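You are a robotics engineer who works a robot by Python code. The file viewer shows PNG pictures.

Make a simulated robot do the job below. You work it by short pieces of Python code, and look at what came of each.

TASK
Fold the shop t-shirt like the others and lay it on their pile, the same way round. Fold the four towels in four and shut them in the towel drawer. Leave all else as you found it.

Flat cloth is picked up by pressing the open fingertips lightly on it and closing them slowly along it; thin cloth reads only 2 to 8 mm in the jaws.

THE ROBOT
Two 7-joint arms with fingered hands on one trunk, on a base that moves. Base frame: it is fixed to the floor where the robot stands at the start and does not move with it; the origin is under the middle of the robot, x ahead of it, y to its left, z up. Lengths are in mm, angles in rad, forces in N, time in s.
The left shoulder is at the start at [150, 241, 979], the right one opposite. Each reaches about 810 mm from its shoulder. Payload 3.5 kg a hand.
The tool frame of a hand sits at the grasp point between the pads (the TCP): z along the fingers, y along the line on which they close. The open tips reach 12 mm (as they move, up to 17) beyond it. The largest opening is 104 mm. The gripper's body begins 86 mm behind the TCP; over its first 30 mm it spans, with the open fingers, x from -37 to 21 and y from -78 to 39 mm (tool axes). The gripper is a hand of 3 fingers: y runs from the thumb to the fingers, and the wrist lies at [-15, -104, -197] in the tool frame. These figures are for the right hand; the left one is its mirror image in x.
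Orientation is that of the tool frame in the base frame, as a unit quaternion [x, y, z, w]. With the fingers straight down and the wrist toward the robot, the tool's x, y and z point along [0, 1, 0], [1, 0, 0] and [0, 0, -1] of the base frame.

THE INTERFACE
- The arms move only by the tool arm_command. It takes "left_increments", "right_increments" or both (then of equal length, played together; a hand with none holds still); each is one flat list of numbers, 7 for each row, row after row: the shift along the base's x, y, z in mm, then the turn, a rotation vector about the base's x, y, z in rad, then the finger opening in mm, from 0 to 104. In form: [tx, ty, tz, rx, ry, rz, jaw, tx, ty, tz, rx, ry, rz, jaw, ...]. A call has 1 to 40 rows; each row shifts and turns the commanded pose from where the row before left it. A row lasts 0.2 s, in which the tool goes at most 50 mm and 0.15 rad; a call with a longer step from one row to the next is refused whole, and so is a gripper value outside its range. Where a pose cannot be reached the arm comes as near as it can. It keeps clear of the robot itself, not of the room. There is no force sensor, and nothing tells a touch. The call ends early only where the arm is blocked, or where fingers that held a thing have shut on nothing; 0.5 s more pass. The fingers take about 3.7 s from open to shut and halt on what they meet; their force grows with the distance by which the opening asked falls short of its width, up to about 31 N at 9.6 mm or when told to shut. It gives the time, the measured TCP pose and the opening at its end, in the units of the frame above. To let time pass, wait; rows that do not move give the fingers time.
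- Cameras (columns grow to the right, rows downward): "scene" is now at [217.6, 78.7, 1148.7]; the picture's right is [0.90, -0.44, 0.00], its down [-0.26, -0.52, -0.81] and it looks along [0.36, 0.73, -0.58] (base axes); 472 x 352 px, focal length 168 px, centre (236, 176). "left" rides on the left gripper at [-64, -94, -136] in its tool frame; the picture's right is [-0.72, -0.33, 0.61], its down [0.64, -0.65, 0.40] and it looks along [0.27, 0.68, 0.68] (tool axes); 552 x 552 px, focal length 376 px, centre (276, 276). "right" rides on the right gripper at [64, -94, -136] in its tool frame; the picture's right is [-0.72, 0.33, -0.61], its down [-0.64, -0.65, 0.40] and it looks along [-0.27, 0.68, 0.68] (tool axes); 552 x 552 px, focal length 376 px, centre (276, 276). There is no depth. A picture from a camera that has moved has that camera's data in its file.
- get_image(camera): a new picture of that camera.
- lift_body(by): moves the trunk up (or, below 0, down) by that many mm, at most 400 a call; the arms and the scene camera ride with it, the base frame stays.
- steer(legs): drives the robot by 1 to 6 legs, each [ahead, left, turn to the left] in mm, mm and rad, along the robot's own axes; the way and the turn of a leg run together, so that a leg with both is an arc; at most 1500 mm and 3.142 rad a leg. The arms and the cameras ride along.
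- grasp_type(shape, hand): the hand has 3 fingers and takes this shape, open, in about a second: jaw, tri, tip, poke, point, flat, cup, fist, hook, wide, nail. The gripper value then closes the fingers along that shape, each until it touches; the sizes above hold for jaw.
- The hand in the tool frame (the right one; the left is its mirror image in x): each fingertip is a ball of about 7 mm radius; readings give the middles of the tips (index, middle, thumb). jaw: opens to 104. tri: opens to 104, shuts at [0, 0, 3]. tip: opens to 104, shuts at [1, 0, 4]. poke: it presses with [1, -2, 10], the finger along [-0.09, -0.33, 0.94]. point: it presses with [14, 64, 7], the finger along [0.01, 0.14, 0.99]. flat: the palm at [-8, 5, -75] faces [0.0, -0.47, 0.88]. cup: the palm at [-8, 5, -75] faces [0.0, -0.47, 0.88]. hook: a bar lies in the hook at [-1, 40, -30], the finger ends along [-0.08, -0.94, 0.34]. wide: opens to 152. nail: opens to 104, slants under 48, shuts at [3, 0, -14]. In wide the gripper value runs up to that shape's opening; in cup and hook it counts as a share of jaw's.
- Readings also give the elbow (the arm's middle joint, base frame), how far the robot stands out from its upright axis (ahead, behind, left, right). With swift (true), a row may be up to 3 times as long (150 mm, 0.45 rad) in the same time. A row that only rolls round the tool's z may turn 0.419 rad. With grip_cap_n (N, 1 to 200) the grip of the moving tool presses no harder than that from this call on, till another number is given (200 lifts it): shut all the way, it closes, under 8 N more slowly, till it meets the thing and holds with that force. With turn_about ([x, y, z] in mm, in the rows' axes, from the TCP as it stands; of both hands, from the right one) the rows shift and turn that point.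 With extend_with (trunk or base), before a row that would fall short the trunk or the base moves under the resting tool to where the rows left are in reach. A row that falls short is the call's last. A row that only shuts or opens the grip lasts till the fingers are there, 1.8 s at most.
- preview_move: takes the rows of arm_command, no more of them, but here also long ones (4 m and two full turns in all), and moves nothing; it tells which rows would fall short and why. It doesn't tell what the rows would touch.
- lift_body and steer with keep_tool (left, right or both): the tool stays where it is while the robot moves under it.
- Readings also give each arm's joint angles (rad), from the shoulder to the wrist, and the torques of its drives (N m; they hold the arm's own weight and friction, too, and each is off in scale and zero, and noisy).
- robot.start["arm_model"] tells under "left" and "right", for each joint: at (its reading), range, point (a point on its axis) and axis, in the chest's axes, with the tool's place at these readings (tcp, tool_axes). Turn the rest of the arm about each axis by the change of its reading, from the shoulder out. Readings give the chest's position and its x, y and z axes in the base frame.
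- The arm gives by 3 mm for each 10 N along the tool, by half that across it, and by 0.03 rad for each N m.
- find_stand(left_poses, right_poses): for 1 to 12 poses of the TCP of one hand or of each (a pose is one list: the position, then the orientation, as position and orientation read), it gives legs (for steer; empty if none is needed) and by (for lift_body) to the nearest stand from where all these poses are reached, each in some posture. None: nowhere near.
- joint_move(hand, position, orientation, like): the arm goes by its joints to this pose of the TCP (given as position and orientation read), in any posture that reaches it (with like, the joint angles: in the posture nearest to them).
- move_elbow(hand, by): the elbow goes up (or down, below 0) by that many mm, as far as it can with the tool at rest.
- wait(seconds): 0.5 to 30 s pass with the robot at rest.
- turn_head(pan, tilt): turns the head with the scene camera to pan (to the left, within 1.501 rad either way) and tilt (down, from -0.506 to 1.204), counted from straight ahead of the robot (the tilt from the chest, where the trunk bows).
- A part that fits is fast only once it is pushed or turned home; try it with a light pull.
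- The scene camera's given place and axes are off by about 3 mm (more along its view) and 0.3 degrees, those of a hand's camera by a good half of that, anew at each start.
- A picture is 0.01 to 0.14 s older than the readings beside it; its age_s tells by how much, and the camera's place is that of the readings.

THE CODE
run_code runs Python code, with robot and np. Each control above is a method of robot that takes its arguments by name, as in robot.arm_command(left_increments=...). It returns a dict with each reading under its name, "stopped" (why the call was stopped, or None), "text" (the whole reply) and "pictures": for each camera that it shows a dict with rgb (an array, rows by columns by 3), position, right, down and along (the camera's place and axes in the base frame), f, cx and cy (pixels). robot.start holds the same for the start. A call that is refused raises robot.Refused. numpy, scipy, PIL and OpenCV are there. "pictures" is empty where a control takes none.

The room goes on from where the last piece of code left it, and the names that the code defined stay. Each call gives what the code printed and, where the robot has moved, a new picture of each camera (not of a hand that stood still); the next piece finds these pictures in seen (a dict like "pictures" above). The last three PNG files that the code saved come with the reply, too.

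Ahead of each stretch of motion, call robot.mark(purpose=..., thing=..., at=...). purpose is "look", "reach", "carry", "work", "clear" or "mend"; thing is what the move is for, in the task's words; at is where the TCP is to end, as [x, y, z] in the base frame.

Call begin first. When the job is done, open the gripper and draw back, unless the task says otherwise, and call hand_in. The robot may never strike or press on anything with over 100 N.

Request:
begin()

```text
The code runs in /workdir/runs/start0.
t: 0.0
left_position: [386.0, 415.7, 855.1]
left_orientation: [0.707, 0.707, 0.0, 0.0]
left_gripper_width: 103.6
left_shape: jaw
left_fingertips: [[-5.5, 58.6, 3.6], [11.4, 59.7, 4.5], [-0.2, -59.1, 2.2]]
left_joint angles: [-0.264, 1.059, 1.285, 2.484, 1.461, -1.662, 0.415]
left_joint torques: [1.17, 8.01, 3.67, -0.78, -0.23, 0.5, 0.17]
left_elbow: [83.0, 517.0, 875.0]
right_position: [407.7, 37.2, 905.8]
right_orientation: [0.707, 0.707, 0.0, 0.0]
right_gripper_width: 103.6
right_shape: jaw
right_fingertips: [[4.8, 58.0, 2.7], [-10.9, 58.6, 4.3], [-0.2, -59.0, 2.2]]
right_joint angles: [2.517, 0.079, -1.496, 2.145, -1.595, 1.669, -1.08]
right_joint torques: [8.01, 3.0, 3.73, -2.36, -0.57, 0.18, 0.03]
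right_elbow: [403.0, -236.0, 1145.0]
trunk travel left (down, up): [-81.0, 673.0]
robot x, y, heading: [-4.3, -1.1, -0.004]
stands out: [480.0, 240.0, 580.0, 300.0]
chest position: [131.3, -0.0, 986.6]
chest axes: [[0.9312, 0.0, -0.3646], [0.0, 1.0, 0.0], [0.3646, 0.0, 0.9312]]
head pan, tilt: [1.114, 0.621]
at 0 s; pictures: scene, right, left
```

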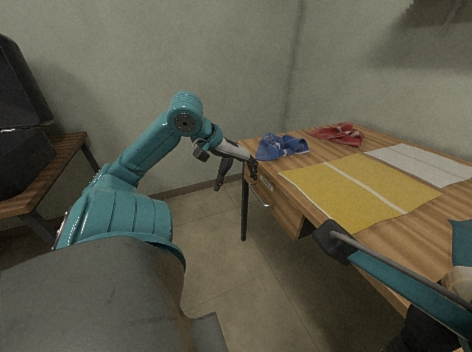

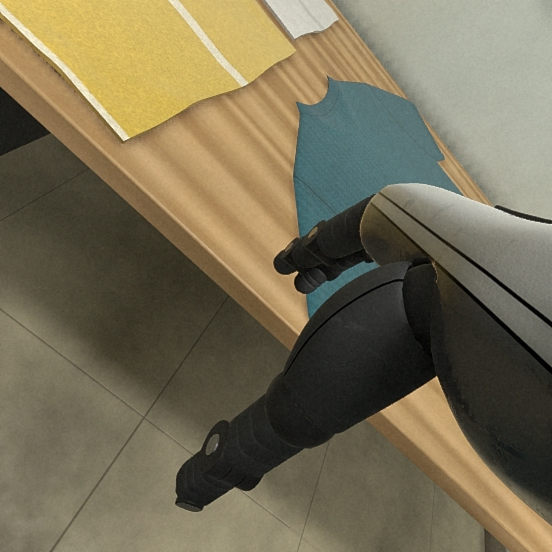

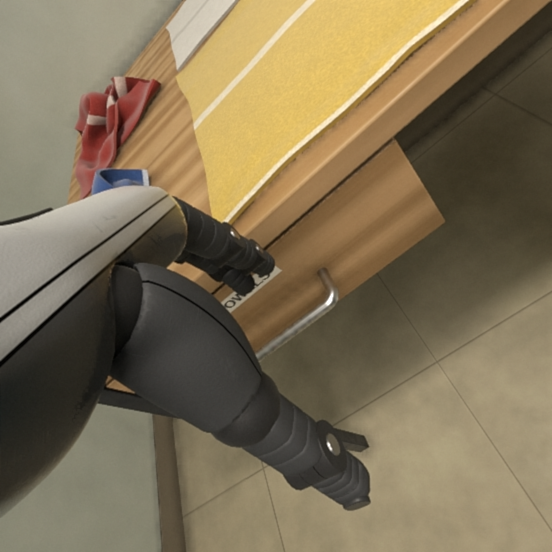

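```python
import json
for k,v in robot.start.items():
    if k not in('pictures','text'): print(k, v)
for k,v in robot.start['pictures'].items():
    print(k,{a:b for a,b in v.items() if a!='rgb'})
print([m for m in dir(robot) if not m.startswith('_')])
import os; print(os.listdir('.'))
```

```text
stopped None
t 0.0
left_position [386.0, 415.7, 855.1]
left_orientation [0.707, 0.707, 0.0, 0.0]
left_gripper_width 103.6
left_shape jaw
left_fingertips [[-5.5, 58.6, 3.6], [11.4, 59.7, 4.5], [-0.2, -59.1, 2.2]]
left_joint angles [-0.264, 1.059, 1.285, 2.484, 1.461, -1.662, 0.415]
left_joint torques [1.17, 8.01, 3.67, -0.78, -0.23, 0.5, 0.17]
left_elbow [83.0, 517.0, 875.0]
right_position [407.7, 37.2, 905.8]
right_orientation [0.707, 0.707, 0.0, 0.0]
right_gripper_width 103.6
right_shape jaw
right_fingertips [[4.8, 58.0, 2.7], [-10.9, 58.6, 4.3], [-0.2, -59.0, 2.2]]
right_joint angles [2.517, 0.079, -1.496, 2.145, -1.595, 1.669, -1.08]
right_joint torques [8.01, 3.0, 3.73, -2.36, -0.57, 0.18, 0.03]
right_elbow [403.0, -236.0, 1145.0]
trunk travel left (down, up) [-81.0, 673.0]
robot x, y, heading [-4.3, -1.1, -0.004]
stands out [480.0, 240.0, 580.0, 300.0]
chest position [131.3, -0.0, 986.6]
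chest axes [[0.9312, 0.0, -0.3646], [0.0, 1.0, 0.0], [0.3646, 0.0, 0.9312]]
head pan, tilt [1.114, 0.621]
arm_model {'left': {'at': [-0.26337, 1.05854, 1.28543, 2.4836, 1.45997, -1.6612, 0.41504], 'range': [[-1.15192, 2.96706], [-0.40143, 2.56563], [-2.56563, 2.56563], [0.03491, 2.51327], [-2.86234, 2.86234], [-2.00713, 2.00713], [-3.00197, 3.00197]], 'point': [[20.0, 173.5, 0.0], [20.0, 240.5, 0.0], [8.5, 319.4, -42.8], [-4.4, 516.9, -121.6], [40.1, 507.1, -39.9], [115.9, 431.0, 116.0], [162.8, 431.0, 87.2]], 'axis': [[0.0, -1.0, 0.0], [0.9655, 0.0, -0.2604], [0.1276, -0.8717, 0.4732], [0.8626, -0.138, -0.4868], [-0.4004, 0.4021, -0.8234], [-0.212, -0.9149, -0.3436], [-0.8517, 0.0006, 0.5241]], 'slides': [False, False, False, False, False, False, False], 'tcp': [285.1, 415.8, -29.6], 'tool_axes': [[0.0008, 1.0, 0.0002], [0.9311, -0.0008, 0.3647], [0.3647, -0.0001, -0.9311]]}, 'right': {'at': [2.51659, 0.07889, -1.49557, 2.14466, -1.59471, 1.66906, -1.08001], 'range': [[-1.15192, 2.96706], [-0.40143, 2.56563], [-2.56563, 2.56563], [0.03491, 2.51327], [-2.86234, 2.86234], [-2.00713, 2.00713], [-3.00197, 3.00197]], 'point': [[20.0, -173.5, 0.0], [20.0, -240.5, 0.0], [72.8, -247.7, 73.1], [195.5, -235.7, 246.9], [180.0, -143.9, 237.1], [117.7, 22.2, 171.1], [164.5, 22.2, 142.3]], 'axis': [[0.0, -1.0, 0.0], [0.8109, 0.0, -0.5851], [0.5833, -0.0788, 0.8084], [-0.8121, -0.0749, 0.5787], [-0.3292, 0.8776, -0.3485], [-0.4622, -0.4716, -0.751], [0.8517, -0.0003, -0.524]], 'slides': [False, False, False, False, False, False, False], 'tcp': [286.9, 37.2, 25.5], 'tool_axes': [[0.0002, 1.0, -0.0003], [0.9311, 0.0, 0.3648], [0.3648, -0.0004, -0.9311]]}}
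scene {'position': array([ 217.6,   78.7, 1148.7]), 'right': array([ 0.8972, -0.4417,  0.    ]), 'down': array([-0.2569, -0.5218, -0.8135]), 'along': array([ 0.3593,  0.7298, -0.5816]), 'f': 168.5, 'cx': 236.0, 'cy': 176.0, 'age_s': 0.043}
right {'position': array([ 313.3,  101.3, 1041.6]), 'right': array([ 0.3251, -0.7196,  0.6136]), 'down': array([-0.6525, -0.6404, -0.4053]), 'along': array([ 0.6845, -0.2685, -0.6777]), 'f': 375.7, 'cx': 276.0, 'cy': 276.0, 'age_s': 0.028}
left {'position': array([292.4, 352. , 991.1]), 'right': array([-0.3262, -0.7185, -0.6143]), 'down': array([-0.6515,  0.6418, -0.4047]), 'along': array([ 0.685 ,  0.2682, -0.6774]), 'f': 375.7, 'cx': 276.0, 'cy': 276.0, 'age_s': 0.041}
['Refused', 'start']
['now.json', '.link', '.new', '.mark', '.shown', 'printed.txt', 'pics']
at 0 s; pictures: none, as the robot has not moved
```

```python
from PIL import Image, ImageDraw
import cv2
from scipy.spatial.transform import Rotation as R
def save(p,name,s=2):
    im=Image.fromarray(np.asarray(p['rgb']).astype(np.uint8))
    im=im.resize((im.width*s,im.height*s),Image.LANCZOS); im.save(name)
def ray(p,u,v):
    return np.array(p['along'])+np.array(p['right'])*(u-p['cx'])/p['f']+np.array(p['down'])*(v-p['cy'])/p['f']
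def onz(p,u,v,z):
    d=ray(p,u,v); o=np.array(p['position']); return o+d*(z-o[2])/d[2]
def proj(p,X):
    d=np.array(X,float)-np.array(p['position']); z=d@np.array(p['along'])
    return np.array([p['cx']+p['f']*(d@np.array(p['right']))/z,p['cy']+p['f']*(d@np.array(p['down']))/z])
S0=robot.start['pictures']
robot.mark(purpose='look',thing='table with the shirt and towels',at=[407.7,37.2,905.8])
r=robot.turn_head(pan=0.0,tilt=0.45)
print(r['text'])
A=robot.get_image(camera='scene')
print(A.keys())
SA=A['pictures']['scene']; save(SA,'a.png',3)
```

```text
t: 1.7
left_position: [386.0, 415.7, 855.1]
left_orientation: [0.707, 0.707, 0.0, 0.0]
left_gripper_width: 103.6
left_shape: jaw
left_fingertips: [[-5.5, 58.6, 3.6], [11.4, 59.7, 4.5], [-0.2, -59.1, 2.2]]
left_joint angles: [-0.264, 1.059, 1.286, 2.484, 1.461, -1.662, 0.415]
left_joint torques: [1.28, 8.09, 3.71, -0.56, -0.23, 0.46, 0.15]
left_elbow: [83.0, 517.0, 875.0]
right_position: [407.7, 37.2, 905.8]
right_orientation: [0.707, 0.707, 0.0, 0.0]
right_gripper_width: 103.6
right_shape: jaw
right_fingertips: [[4.8, 58.0, 2.7], [-10.9, 58.6, 4.3], [-0.2, -59.0, 2.2]]
right_joint angles: [2.517, 0.079, -1.496, 2.145, -1.595, 1.669, -1.08]
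right_joint torques: [8.3, 2.94, 3.85, -2.51, -0.6, 0.15, 0.08]
right_elbow: [403.0, -236.0, 1145.0]
trunk travel left (down, up): [-81.0, 673.0]
robot x, y, heading: [-4.3, -1.1, -0.004]
stands out: [480.0, 240.0, 580.0, 300.0]
chest position: [131.3, -0.0, 986.6]
chest axes: [[0.9312, 0.0, -0.3646], [0.0, 1.0, 0.0], [0.3646, 0.0, 0.9312]]
head pan, tilt: [0.003, 0.449]
dict_keys(['stopped', 'text', 'taken', 'pictures'])
at 2 s; pictures: scene, a.png
```

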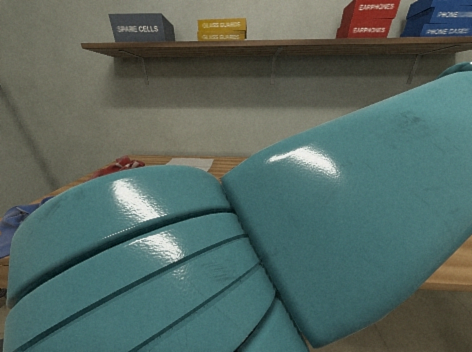

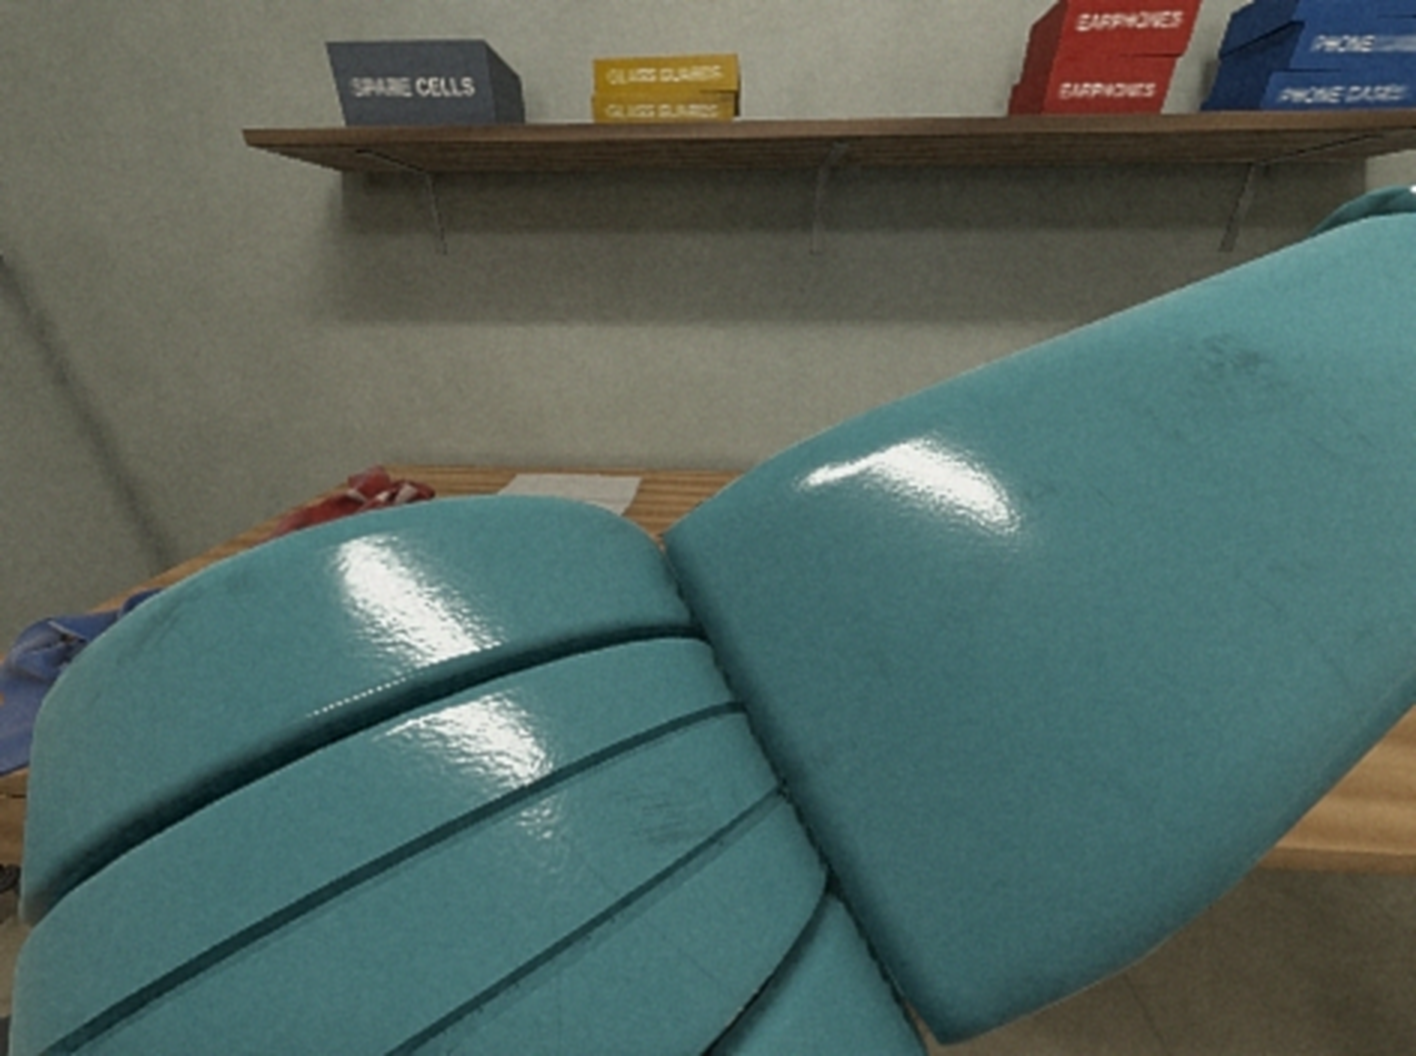

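```python
def tri(*obs):
    Aq=np.zeros((3,3));b=np.zeros(3)
    for p,u,v in obs:
        d=ray(p,u,v);d/=np.linalg.norm(d);M=np.eye(3)-np.outer(d,d);Aq+=M;b+=M@np.array(p['position'])
    X=np.linalg.solve(Aq,b)
    return X.round(1),[ (proj(p,X)-[u,v]).round(1) for p,u,v in obs]
print(tri((S0['scene'],351,235),(S0['right'],127,140)))
print(tri((S0['scene'],444,194),(S0['right'],297,50)))
print(tri((S0['scene'],279,173),(S0['left'],226,222)))
print(tri((S0['scene'],358,153),(S0['left'],176,78)))
save(S0['scene'],'a.png',3);save(S0['right'],'b.png',2);save(S0['left'],'c.png',2)
```

```text
(array([502.2, 159.3, 862.9]), [array([-1.8,  1.4]), array([ 5.1, -4.7])])
(array([945.8, 144.7, 810.7]), [array([-0.3, -0.2]), array([0.3, 0.4])])
(array([560.2, 440.9, 818.4]), [array([-0.1,  0.6]), array([-2.3, -1. ])])
(array([971.4, 426. , 808.5]), [array([0. , 0.1]), array([-0.3, -0.1])])
at 2 s; pictures: a.png, b.png, c.png
```

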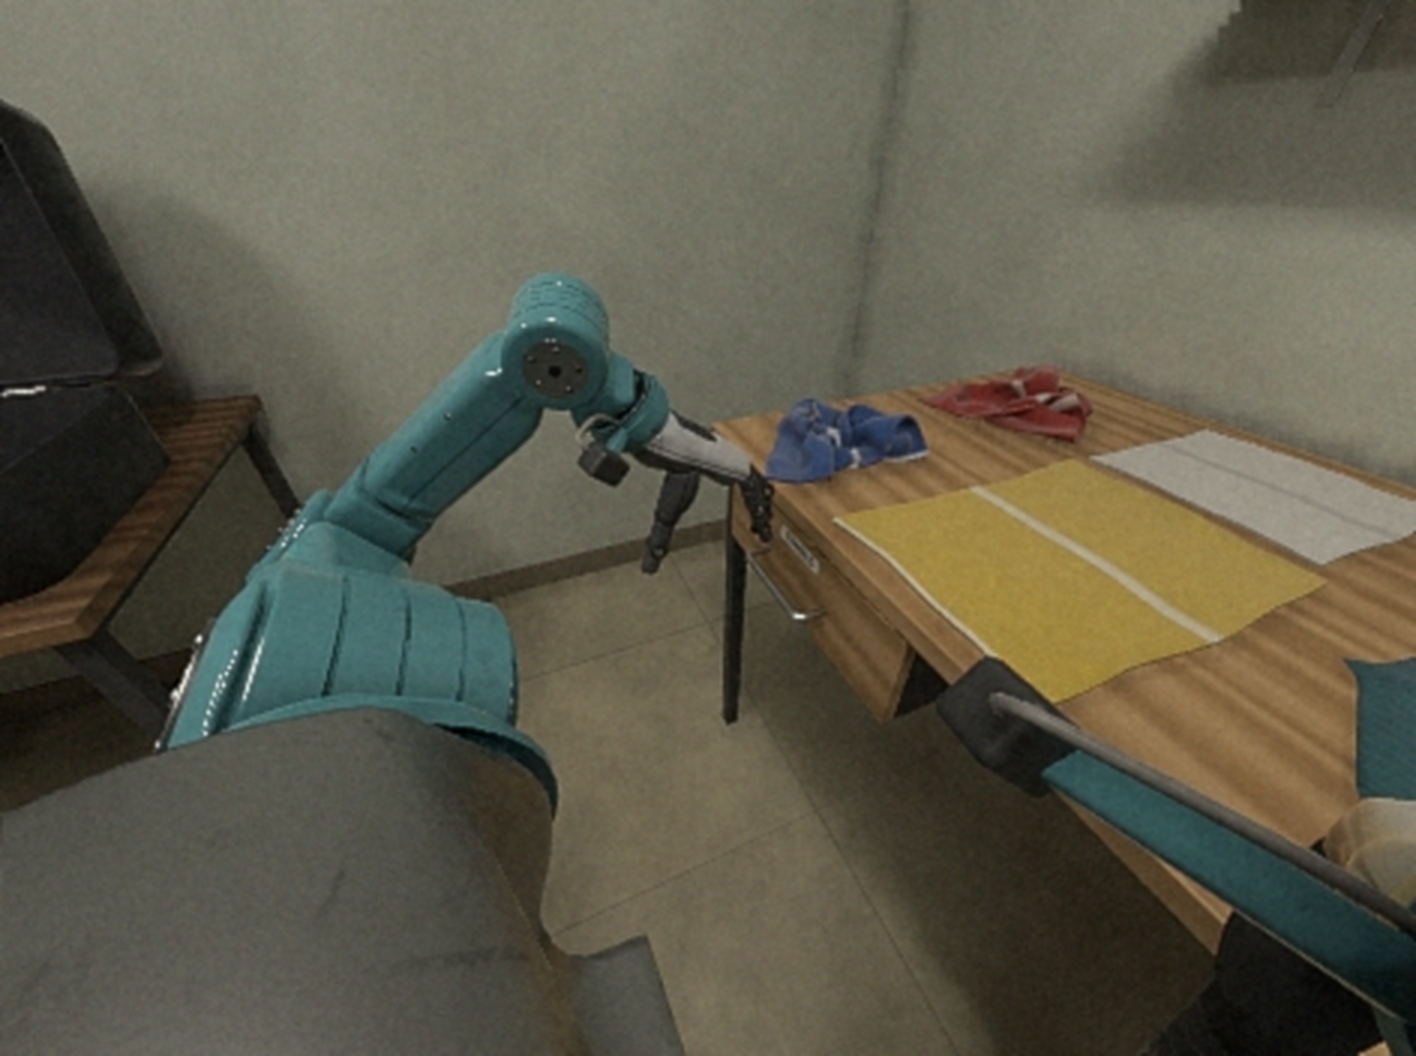

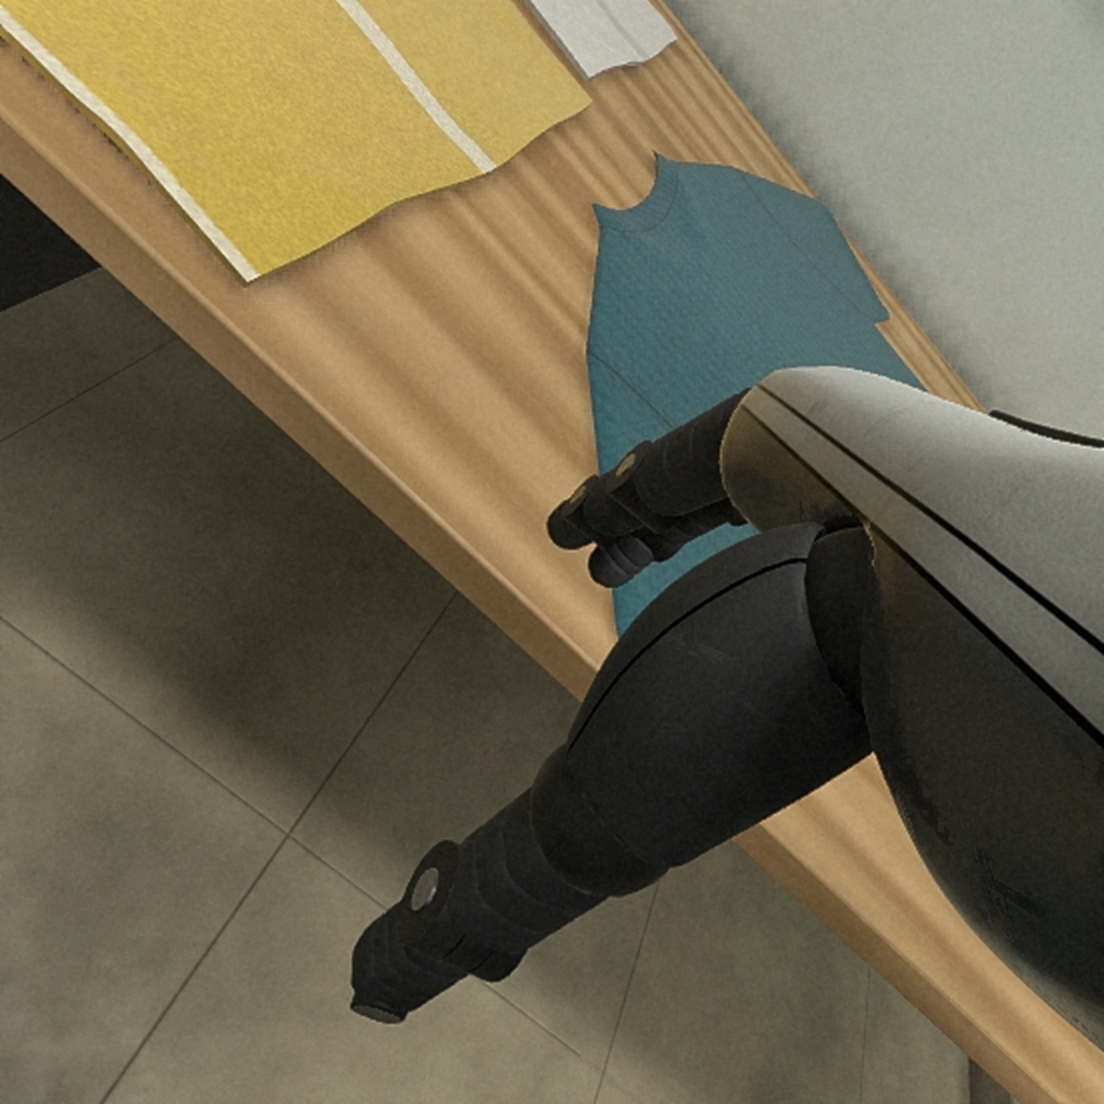

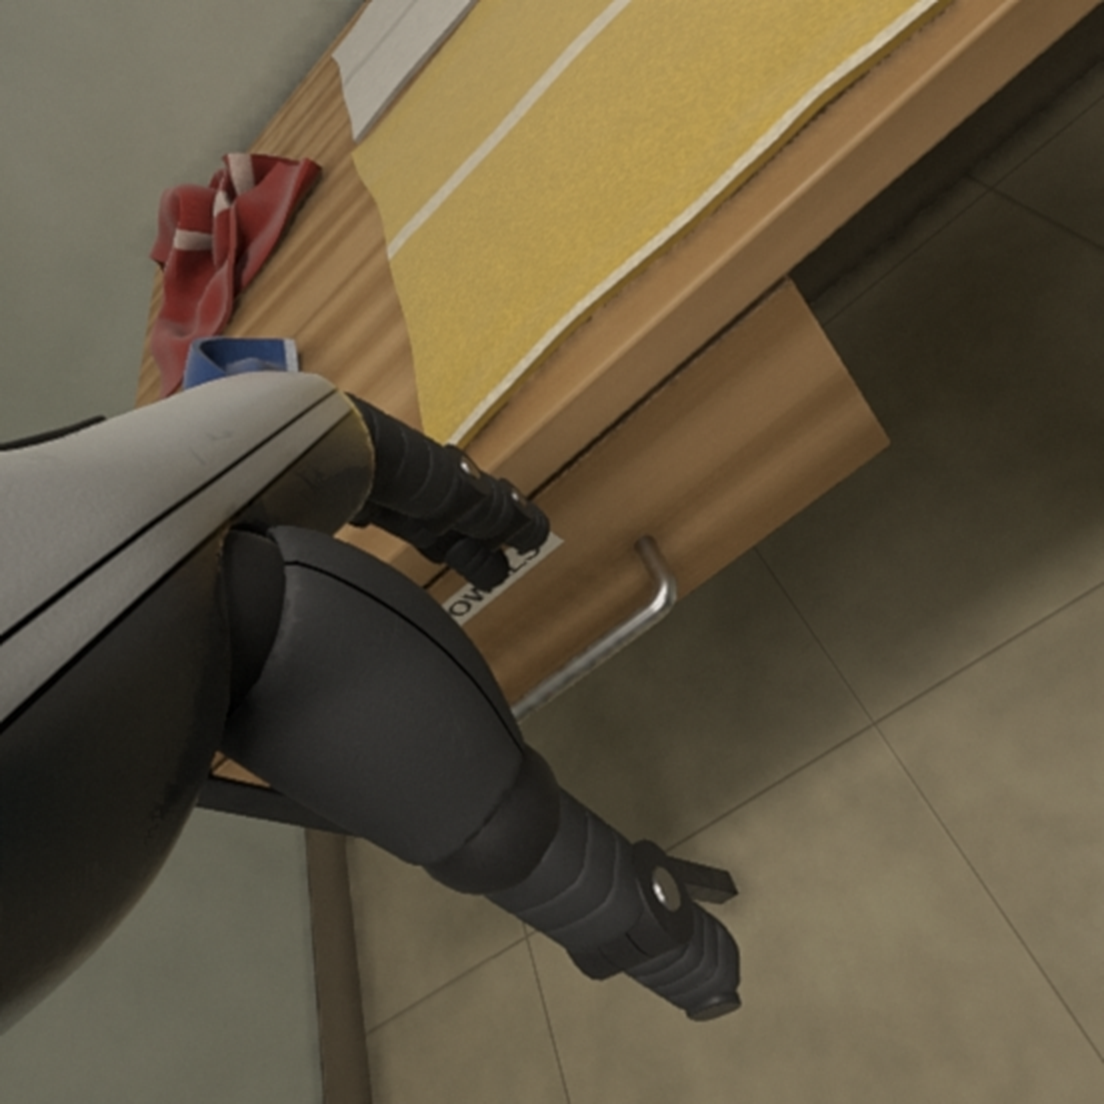

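```python
r=robot.preview_move(right_increments=[-20,-420,30,0,0,0,104])
print(r['text'])
print({k:v for k,v in r.items() if k!='text'})
```

```text
right hand would fall short: row 1 (row 1: joint 4 at its end (1 is at the shoulder); short by 282.0 mm and 0.0 rad; another posture of the arm reaches the last pose; with extend_with the robot looks for a place from which the rows are in reach)
right fingertips at the last pose, as now bent (base frame): [[446.0, -377.0, 933.0], [447.0, -394.0, 932.0], [329.0, -383.0, 934.0]]
{'stopped': None, 'right hand would fall short': 'row 1 (row 1: joint 4 at its end (1 is at the shoulder); short by 282.0 mm and 0.0 rad; another posture of the arm reaches the last pose; with extend_with the robot looks for a place from which the rows are in reach)', 'right fingertips at the last pose, as now bent (base frame)': [[446.0, -377.0, 933.0], [447.0, -394.0, 932.0], [329.0, -383.0, 934.0]], 'pictures': {}}
at 2 s; pictures: scene
```

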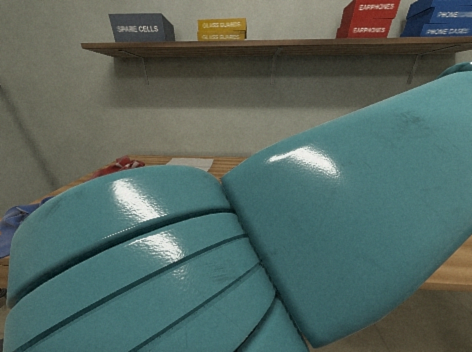

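```python
robot.mark(purpose='look',thing='table with the shirt and towels',at=[407.7,37.2,905.8])
r=robot.lift_body(by=340,keep_tool='both')
print(r['text'])
r=robot.preview_move(right_increments=[-20,-420,30,0,0,0,104])
print(r['text'])
```

```text
t: 7.4
left_position: [385.8, 415.7, 854.7]
left_orientation: [0.707, 0.707, 0.0, 0.0]
left_gripper_width: 103.6
left_shape: jaw
left_fingertips: [[-5.5, 58.6, 3.6], [11.4, 59.7, 4.5], [-0.2, -59.1, 2.2]]
left_joint angles: [-0.22, 0.789, -0.021, 1.77, 0.623, -0.794, 0.218]
left_joint torques: [3.75, 8.3, 4.04, 3.65, -0.07, 0.37, 0.19]
left_elbow: [9.0, 454.0, 1112.0]
right_position: [407.7, 37.2, 905.0]
right_orientation: [0.707, 0.707, 0.0, 0.0]
right_gripper_width: 103.7
right_shape: jaw
right_fingertips: [[4.8, 58.0, 2.7], [-10.9, 58.6, 4.3], [-0.2, -59.0, 2.2]]
right_joint angles: [1.578, -0.127, -2.321, 1.658, -2.396, 1.148, -0.894]
right_joint torques: [11.08, -0.09, 3.88, -0.16, -0.44, 0.36, 0.08]
right_elbow: [334.0, -181.0, 1292.0]
trunk travel left (down, up): [-421.0, 333.0]
robot x, y, heading: [-4.3, -1.1, -0.004]
stands out: [480.0, 240.0, 520.0, 300.0]
chest position: [18.4, -0.0, 1325.9]
chest axes: [[0.9987, 0.0, -0.0516], [0.0, 1.0, 0.0], [0.0516, 0.0, 0.9987]]
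head pan, tilt: [0.002, 0.449]
every row is in reach
right fingertips at the last pose, as now bent (base frame): [[446.0, -377.0, 933.0], [447.0, -394.0, 932.0], [329.0, -383.0, 934.0]]
at 7 s; pictures: scene
```

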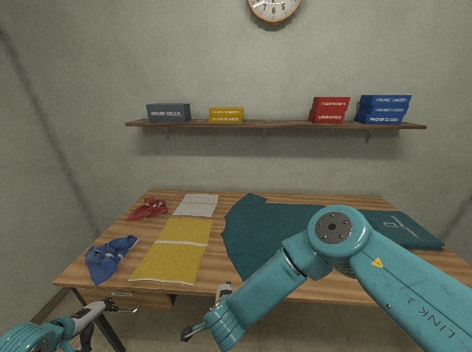

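```python
ST={}
def upd(r):
    for h in('left','right'):
        if h+'_position' in r:
            ST[h]=dict(p=np.array(r[h+'_position'],float),R=R.from_quat(r[h+'_orientation']),w=r[h+'_gripper_width'],q=r[h+'_joint angles'],tq=r[h+'_joint torques'],el=r[h+'_elbow'],tips=r[h+'_fingertips'])
    if 'robot x, y, heading' in r: ST['base']=r['robot x, y, heading'];ST['chest']=np.array(r['chest position']);ST['cax']=np.array(r['chest axes']);ST['t']=r['t'];ST['head']=r['head pan, tilt'];ST['trunk']=r['trunk travel left (down, up)']
    return r
def brief(r=None):
    if r is not None and r.get('stopped'): print('STOPPED:',r['stopped'])
    for h in('left','right'):
        s=ST[h];print(h,s['p'],s['R'].as_quat().round(3),'w',s['w'],'q',s['q'],'el',s['el'])
    print('base',ST['base'],'chest',ST['chest'],'t',ST['t'])
upd(robot.wait(seconds=0.5)) if False else None
n=12
s=np.diff((1-np.cos(np.linspace(0,np.pi,n+1)))/2)
s=np.diff(np.interp(np.linspace(0,1,n+1),np.linspace(0,1,101),np.cumsum(np.r_[0,np.minimum(1,np.minimum(np.linspace(.1,5,100),np.linspace(5,.1,100)))])));s/=s.sum()
rows=[]
for k in s: rows+=list(np.array([-20,-420,30])*k)+[0,0,0,104]
robot.mark(purpose='look',thing='shirt and its pile',at=[388,-383,935])
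r=upd(robot.arm_command(right_increments=rows));brief(r)
r=upd(robot.turn_head(pan=0.0,tilt=0.75))
SB=robot.get_image(camera='scene')['pictures']['scene'];save(SB,'a.png',3)
```

```text
left [385.9 415.8 855.3] [0.707 0.707 0.    0.   ] w 103.6 q [-0.22, 0.789, -0.021, 1.77, 0.623, -0.792, 0.218] el [9.0, 454.0, 1113.0]
right [ 387.4 -383.2  936.3] [0.706 0.708 0.001 0.   ] w 103.7 q [0.901, 1.443, -1.511, 2.058, -2.71, 0.66, -1.929] el [90.0, -536.0, 1283.0]
base [-4.3, -1.1, -0.004] chest [  18.5   -0.  1326.6] t 10.7
at 12 s; pictures: scene, right, a.png
```

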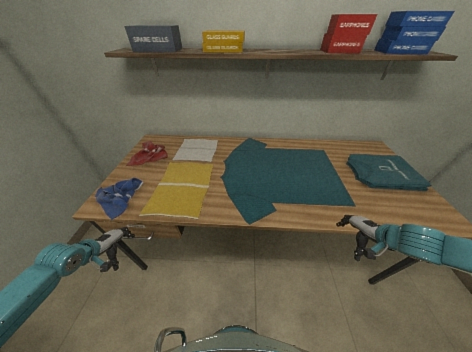

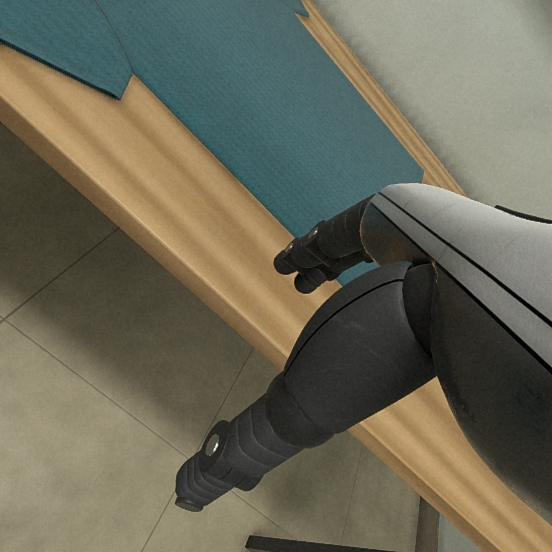

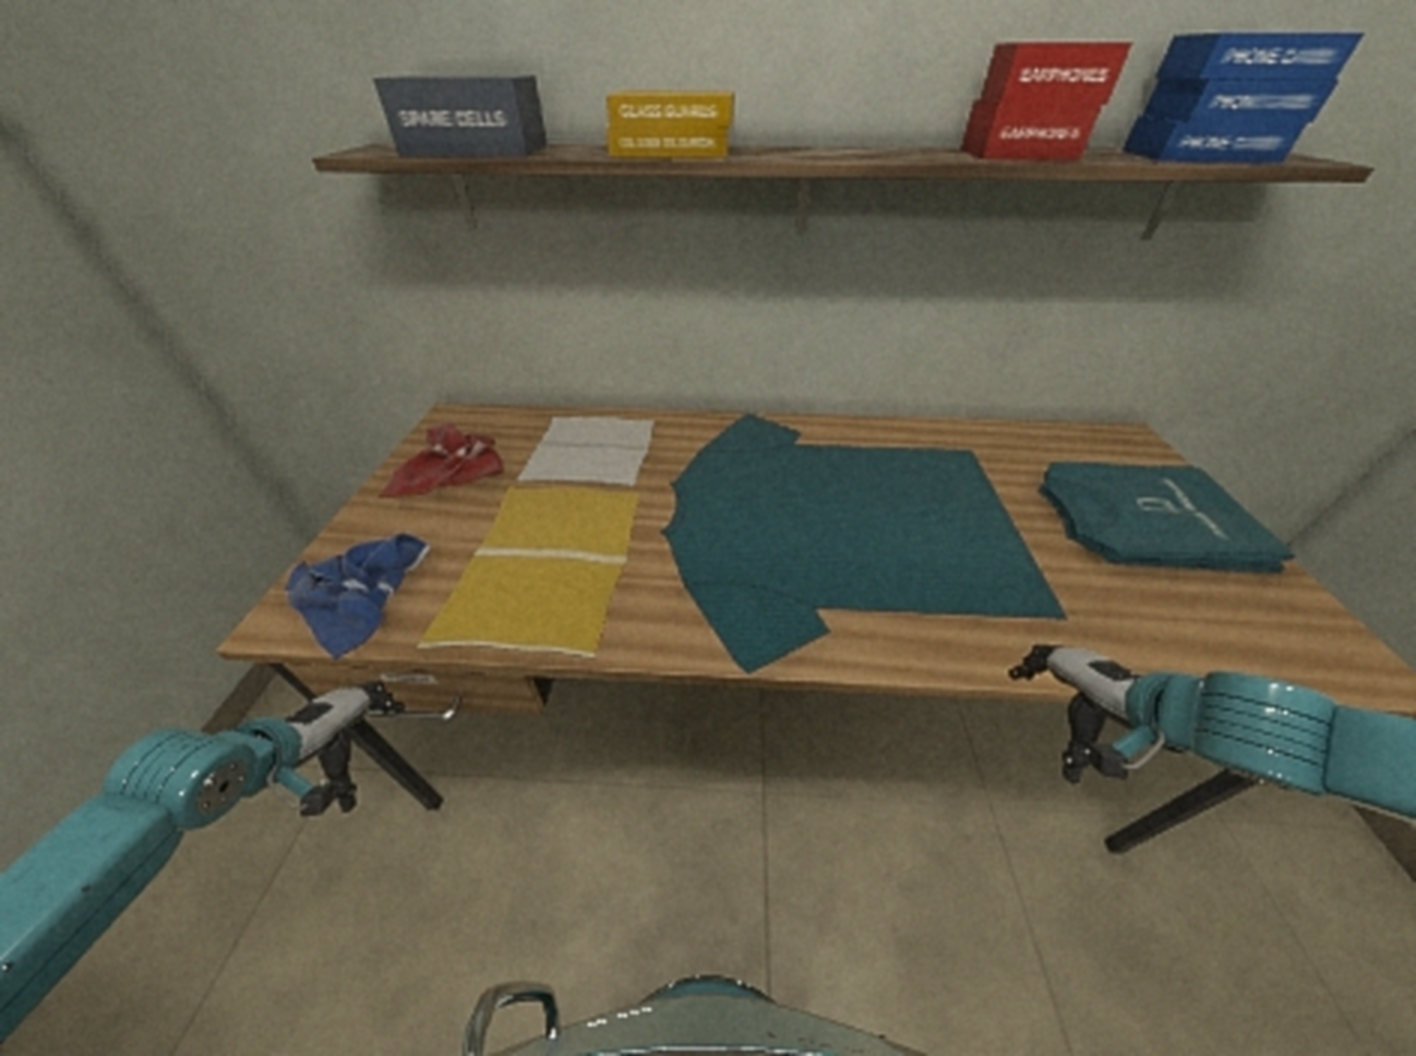

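```python
ZT=808.
def ortho(p,x0,x1,y0,y1,z=None,res=1.5,name=None,grid=100,pts=None,gain=1.0):
    z=ZT if z is None else z
    xs=np.arange(x1,x0,-res);ys=np.arange(y1,y0,-res)
    Y,X=np.meshgrid(ys,xs)
    D=np.stack([X,Y,np.full_like(X,z,dtype=float)],-1)-np.array(p['position'])
    zz=D@np.array(p['along']);zz=np.where(zz<1,np.nan,zz)
    U=p['cx']+p['f']*(D@np.array(p['right']))/zz-0.5;V=p['cy']+p['f']*(D@np.array(p['down']))/zz-0.5
    im=cv2.remap(np.asarray(p['rgb']).astype(np.uint8),np.nan_to_num(U,nan=-9).astype(np.float32),np.nan_to_num(V,nan=-9).astype(np.float32),cv2.INTER_CUBIC)
    raw=im.copy()
    im=np.clip(im.astype(float)*gain,0,255).astype(np.uint8)
    I=Image.fromarray(im);d=ImageDraw.Draw(I,'RGBA')
    if grid:
        for x in np.arange(np.ceil(x0/grid)*grid,x1,grid):
            v=(x1-x)/res;d.line([(0,v),(I.width,v)],fill=(255,255,255,60));d.text((2,v-11),str(int(x)),fill=(255,255,0,255))
        for y in np.arange(np.ceil(y0/grid)*grid,y1,grid):
            u=(y1-y)/res;d.line([(u,0),(u,I.height)],fill=(255,255,255,60));d.text((u+2,2),str(int(y)),fill=(255,255,0,255))
    if pts is not None:
        for q in pts:
            u=(y1-q[1])/res;v=(x1-q[0])/res;d.ellipse([u-3,v-3,u+3,v+3],outline=(255,0,255,255))
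    if name:I.save(name)
    return raw
ortho(SB,450,1450,-1250,950,name='a.png',gain=1.4)
print({k:v for k,v in SB.items() if k!='rgb'})
for n_,uv in dict(FL=(218,654),BL=(436,405),BR=(1145,424),FR=(1300,706),collar1=(673,484),collar2=(663,531),slvN1=(749,672),slvN2=(830,632),pitN=(817,609),hemN=(1065,619),hemF=(973,452),pitF=(795,445),slvF2=(801,433),slvF1=(749,414)).items():
    print(n_,onz(SB,uv[0]/3,uv[1]/3,ZT).round())
```

```text
{'position': array([ 1.1680e+02, -1.0000e-01,  1.4878e+03]), 'right': array([-8.e-04, -1.e+00,  0.e+00]), 'down': array([-6.819e-01,  5.000e-04, -7.314e-01]), 'along': array([ 7.314e-01, -6.000e-04, -6.819e-01]), 'f': 168.5, 'cx': 236.0, 'cy': 176.0, 'age_s': 0.032}
FL [559. 762. 808.]
BL [1328.  725.  808.]
BR [ 1231. -1107.   808.]
FR [ 472. -848.  808.]
collar1 [986.  75. 808.]
collar2 [837.  87. 808.]
slvN1 [527. -62. 808.]
slvN2 [ 599. -198.  808.]
pitN [ 646. -184.  808.]
hemN [ 625. -591.  808.]
hemF [1107. -624.  808.]
pitF [1137. -209.  808.]
slvF2 [1190. -231.  808.]
slvF1 [1281. -108.  808.]
at 12 s; pictures: a.png
```

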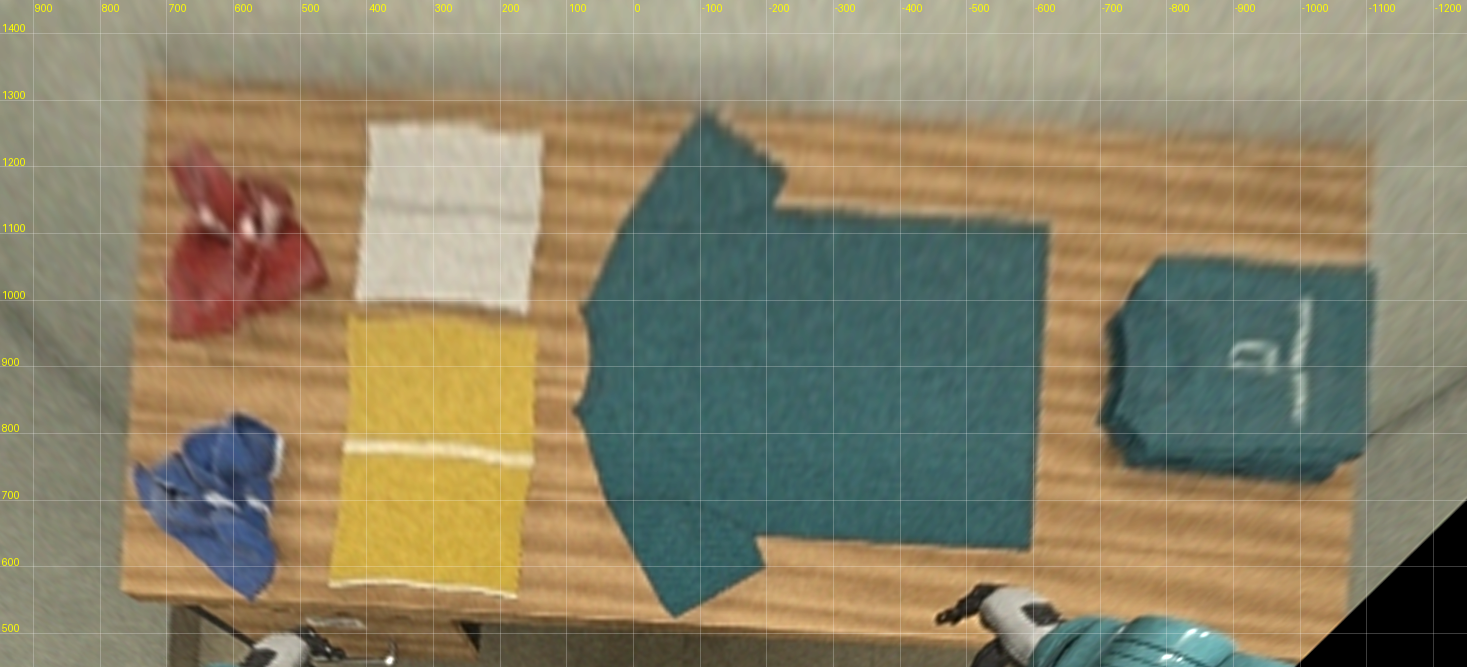

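```python
robot.mark(purpose='look',thing='room between base and table',at=[387,-383,936])
r=upd(robot.turn_head(pan=0.0,tilt=1.2))
SC=robot.get_image(camera='scene')['pictures']['scene'];save(SC,'a.png',3)
print({k:v for k,v in SC.items() if k!='rgb'})
Q=[0.707,0.707,0,0]
for xx in (900,1000,1100,1200,1260):
    try:
        f=robot.find_stand(left_poses=[[xx,-110,820]+Q],right_poses=[[min(xx,1090),-600,820]+Q]);print(xx,f['text'])
    except Exception as e: print(xx,e)
```

```text
{'position': array([  89.8,    0. , 1456. ]), 'right': array([-8.e-04, -1.e+00,  0.e+00]), 'down': array([-9.323e-01,  7.000e-04, -3.617e-01]), 'along': array([ 3.617e-01, -3.000e-04, -9.323e-01]), 'f': 168.5, 'cx': 236.0, 'cy': 176.0, 'age_s': 0.035}
900 legs: [[225.0, -225.0, 0.0]]
by: -300.0
1000 legs: [[375.0, -225.0, 0.0]]
by: -200.0
1100 legs: [[375.0, -375.0, 0.0]]
by: -200.0
1200 legs: None
by: None
1260 legs: None
by: None
at 13 s; pictures: scene, a.png
```

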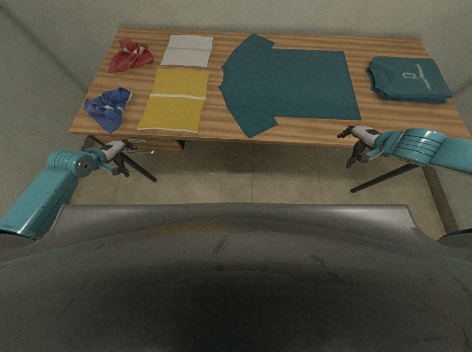

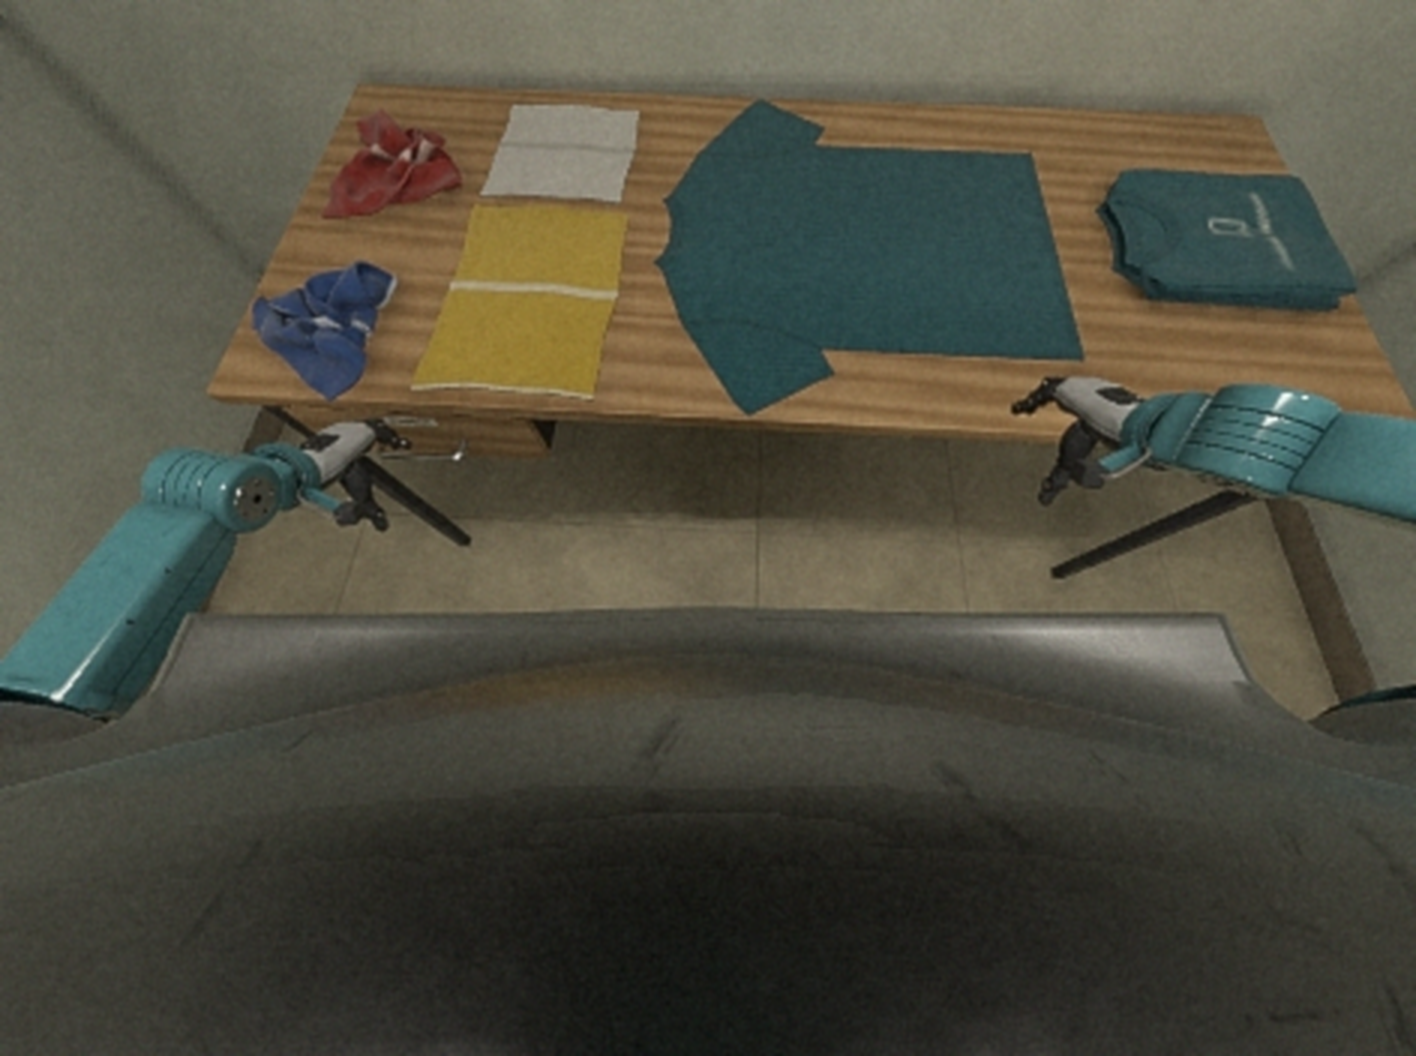

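```python
SR1=robot.get_image(camera='right')['pictures']['right']
SL1=robot.get_image(camera='left')['pictures']['left']
robot.mark(purpose='reach',thing='shop t-shirt',at=[560,-110,900])
r=upd(robot.lift_body(by=-170,keep_tool='both'));brief(r);print(ST['cax'],r['stands out'])
r=upd(robot.turn_head(pan=0.0,tilt=0.72))
SD=robot.get_image(camera='scene')['pictures']['scene'];save(SD,'a.png',3)
print({k:v for k,v in SD.items() if k!='rgb'})
```

```text
left [385.9 415.7 856. ] [0.707 0.707 0.001 0.001] w 103.6 q [-0.435, 0.986, 0.524, 2.278, 0.88, -1.147, 0.372] el [13.0, 500.0, 1015.0]
right [ 387.4 -383.   936.8] [0.706 0.708 0.001 0.001] w 103.7 q [1.208, 1.805, -1.206, 2.426, -2.091, 0.897, -2.286] el [48.0, -540.0, 1187.0]
base [-4.3, -1.1, -0.004] chest [  60.1   -0.  1159.7] t 16.2
[[ 0.9859  0.     -0.1673]
 [ 0.      1.      0.    ]
 [ 0.1673  0.      0.9859]] [460.0, 240.0, 570.0, 610.0]
{'position': array([ 1.7180e+02, -1.0000e-01,  1.3207e+03]), 'right': array([-8.e-04, -1.e+00,  0.e+00]), 'down': array([-6.614e-01,  5.000e-04, -7.501e-01]), 'along': array([ 7.501e-01, -6.000e-04, -6.614e-01]), 'f': 168.5, 'cx': 236.0, 'cy': 176.0, 'age_s': 0.026}
at 18 s; pictures: scene, a.png
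```

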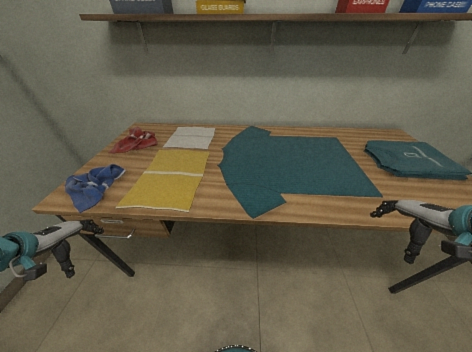

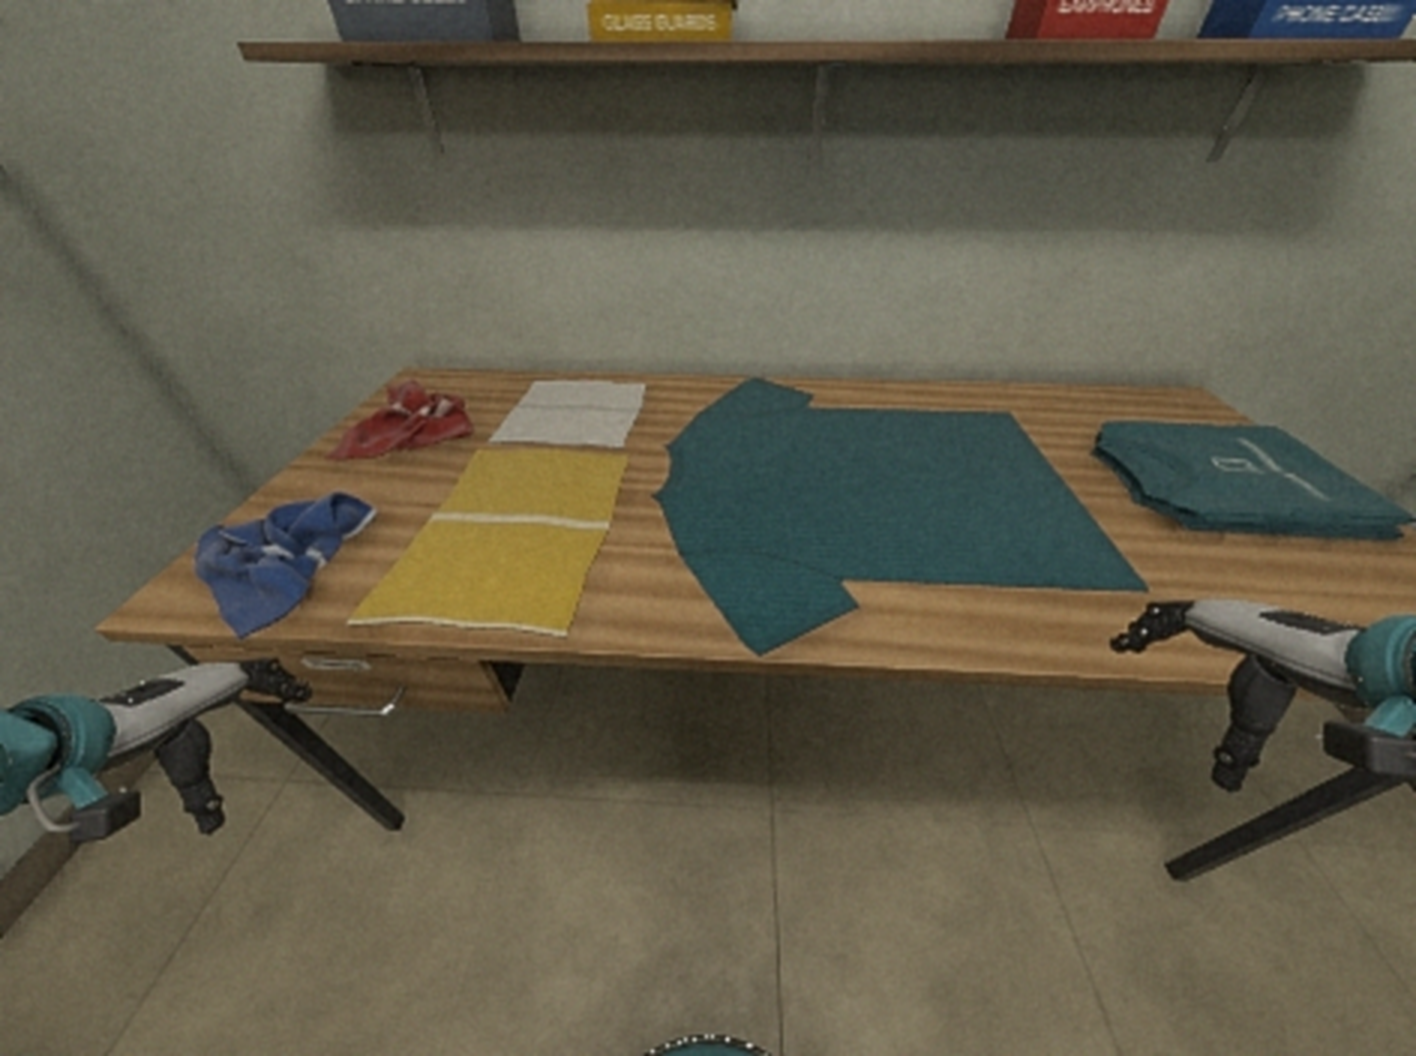

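```python
SR2=robot.get_image(camera='right')['pictures']['right']
SL2=robot.get_image(camera='left')['pictures']['left']
def crop(p,u0,v0,u1,v1,s,name,gain=1.0):
    im=Image.fromarray(np.clip(np.asarray(p['rgb']).astype(float)*gain,0,255).astype(np.uint8)).crop((u0,v0,u1,v1)).resize(((u1-u0)*s,(v1-v0)*s),Image.BICUBIC);im.save(name)
# fit plane height by matching ortho images
def matchz(p1,p2,box,zs):
    out=[]
    for z in zs:
        a=ortho(p1,*box,z=z,res=2).astype(float);b=ortho(p2,*box,z=z,res=2).astype(float)
        fa=(a[...,0]-a[...,2])/(a.sum(-1)+1);fb=(b[...,0]-b[...,2])/(b.sum(-1)+1)
        m=(a.sum(-1)>20)&(b.sum(-1)>20)
        out.append(np.corrcoef(fa[m],fb[m])[0,1])
    return zs[int(np.argmax(out))],max(out)
zs=np.arange(790,830,0.5)
print(matchz(SB,SD,(560,1150,-640,440),zs))
print(matchz(SB,SR2,(560,680,-260,-150),zs),matchz(SD,SR2,(560,680,-260,-150),zs))
print(matchz(SB,S0['right'],(560,1000,-20,250),zs),matchz(SD,S0['right'],(560,1000,-20,250),zs))
print(matchz(SB,S0['left'],(580,1000,250,460),zs),matchz(S0['right'],S0['left'],(560,620,180,300),zs))
def matchg(p1,p2,box,zs):
    out=[]
    for z in zs:
        a=ortho(p1,*box,z=z,res=2).astype(float).sum(-1);b=ortho(p2,*box,z=z,res=2).astype(float).sum(-1)
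        out.append(np.corrcoef(a.ravel(),b.ravel())[0,1])
    return zs[int(np.argmax(out))],max(out)
print('pile',matchg(SB,SD,(770,980,-990,-820),np.arange(810,880,1.)))
ortho(SC,650,1150,-1150,-600,z=850,res=0.6,name='a.png',gain=1.8,grid=50)
crop(SC,350,45,465,115,10,'b.png',1.8)
AM=robot.start['arm_model']
def fk(h,q):
    m=AM[h];Rm=np.eye(3);t=np.zeros(3);pts=[];axs=[]
    for i in range(7):
        p=np.array(m['point'][i]);a=np.array(m['axis'][i]);a=a/np.linalg.norm(a)
        pts.append(Rm@p+t);axs.append(Rm@a)
        Ri=R.from_rotvec(a*(q[i]-m['at'][i])).as_matrix()
        t=Rm@(p-Ri@p)+t;Rm=Rm@Ri
    return Rm@np.array(m['tcp'])+t,Rm@np.array(m['tool_axes']).T,np.array(pts),np.array(axs)
for h in('left','right'):
    p,M,pts,_=fk(h,ST[h]['q']);print(ST['chest']+ST['cax'].T@p,ST[h]['p'],(ST['chest']+pts@ST['cax']).round())
```

```text
(np.float64(802.5), np.float64(0.9952550143586189))
(np.float64(795.5), np.float64(0.9586312939336181)) (np.float64(798.5), np.float64(0.963653234588588))
(np.float64(795.5), np.float64(0.9614199809348533)) (np.float64(797.5), np.float64(0.968669570899779))
(np.float64(804.5), np.float64(0.7870546807466512)) (np.float64(811.0), np.float64(0.9662175643493695))
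pile (np.float64(835.0), np.float64(0.9352323084539358))
[385.92204785 415.95973431 855.23515717] [386.1 415.7 855.4] [[  80.  174. 1156.]
 [  80.  241. 1156.]
 [  52.  316. 1115.]
 [  13.  500. 1015.]
 [ 106.  494. 1018.]
 [ 282.  431. 1053.]
 [ 315.  431. 1009.]]
[ 388.08107047 -383.20956838  936.44666915] [ 387.7 -382.9  936.1] [[  80. -174. 1156.]
 [  80. -240. 1156.]
 [  62. -329. 1167.]
 [  48. -540. 1187.]
 [ 135. -511. 1169.]
 [ 283. -398. 1133.]
 [ 316. -398. 1090.]]
at 18 s; pictures: a.png, b.png
```

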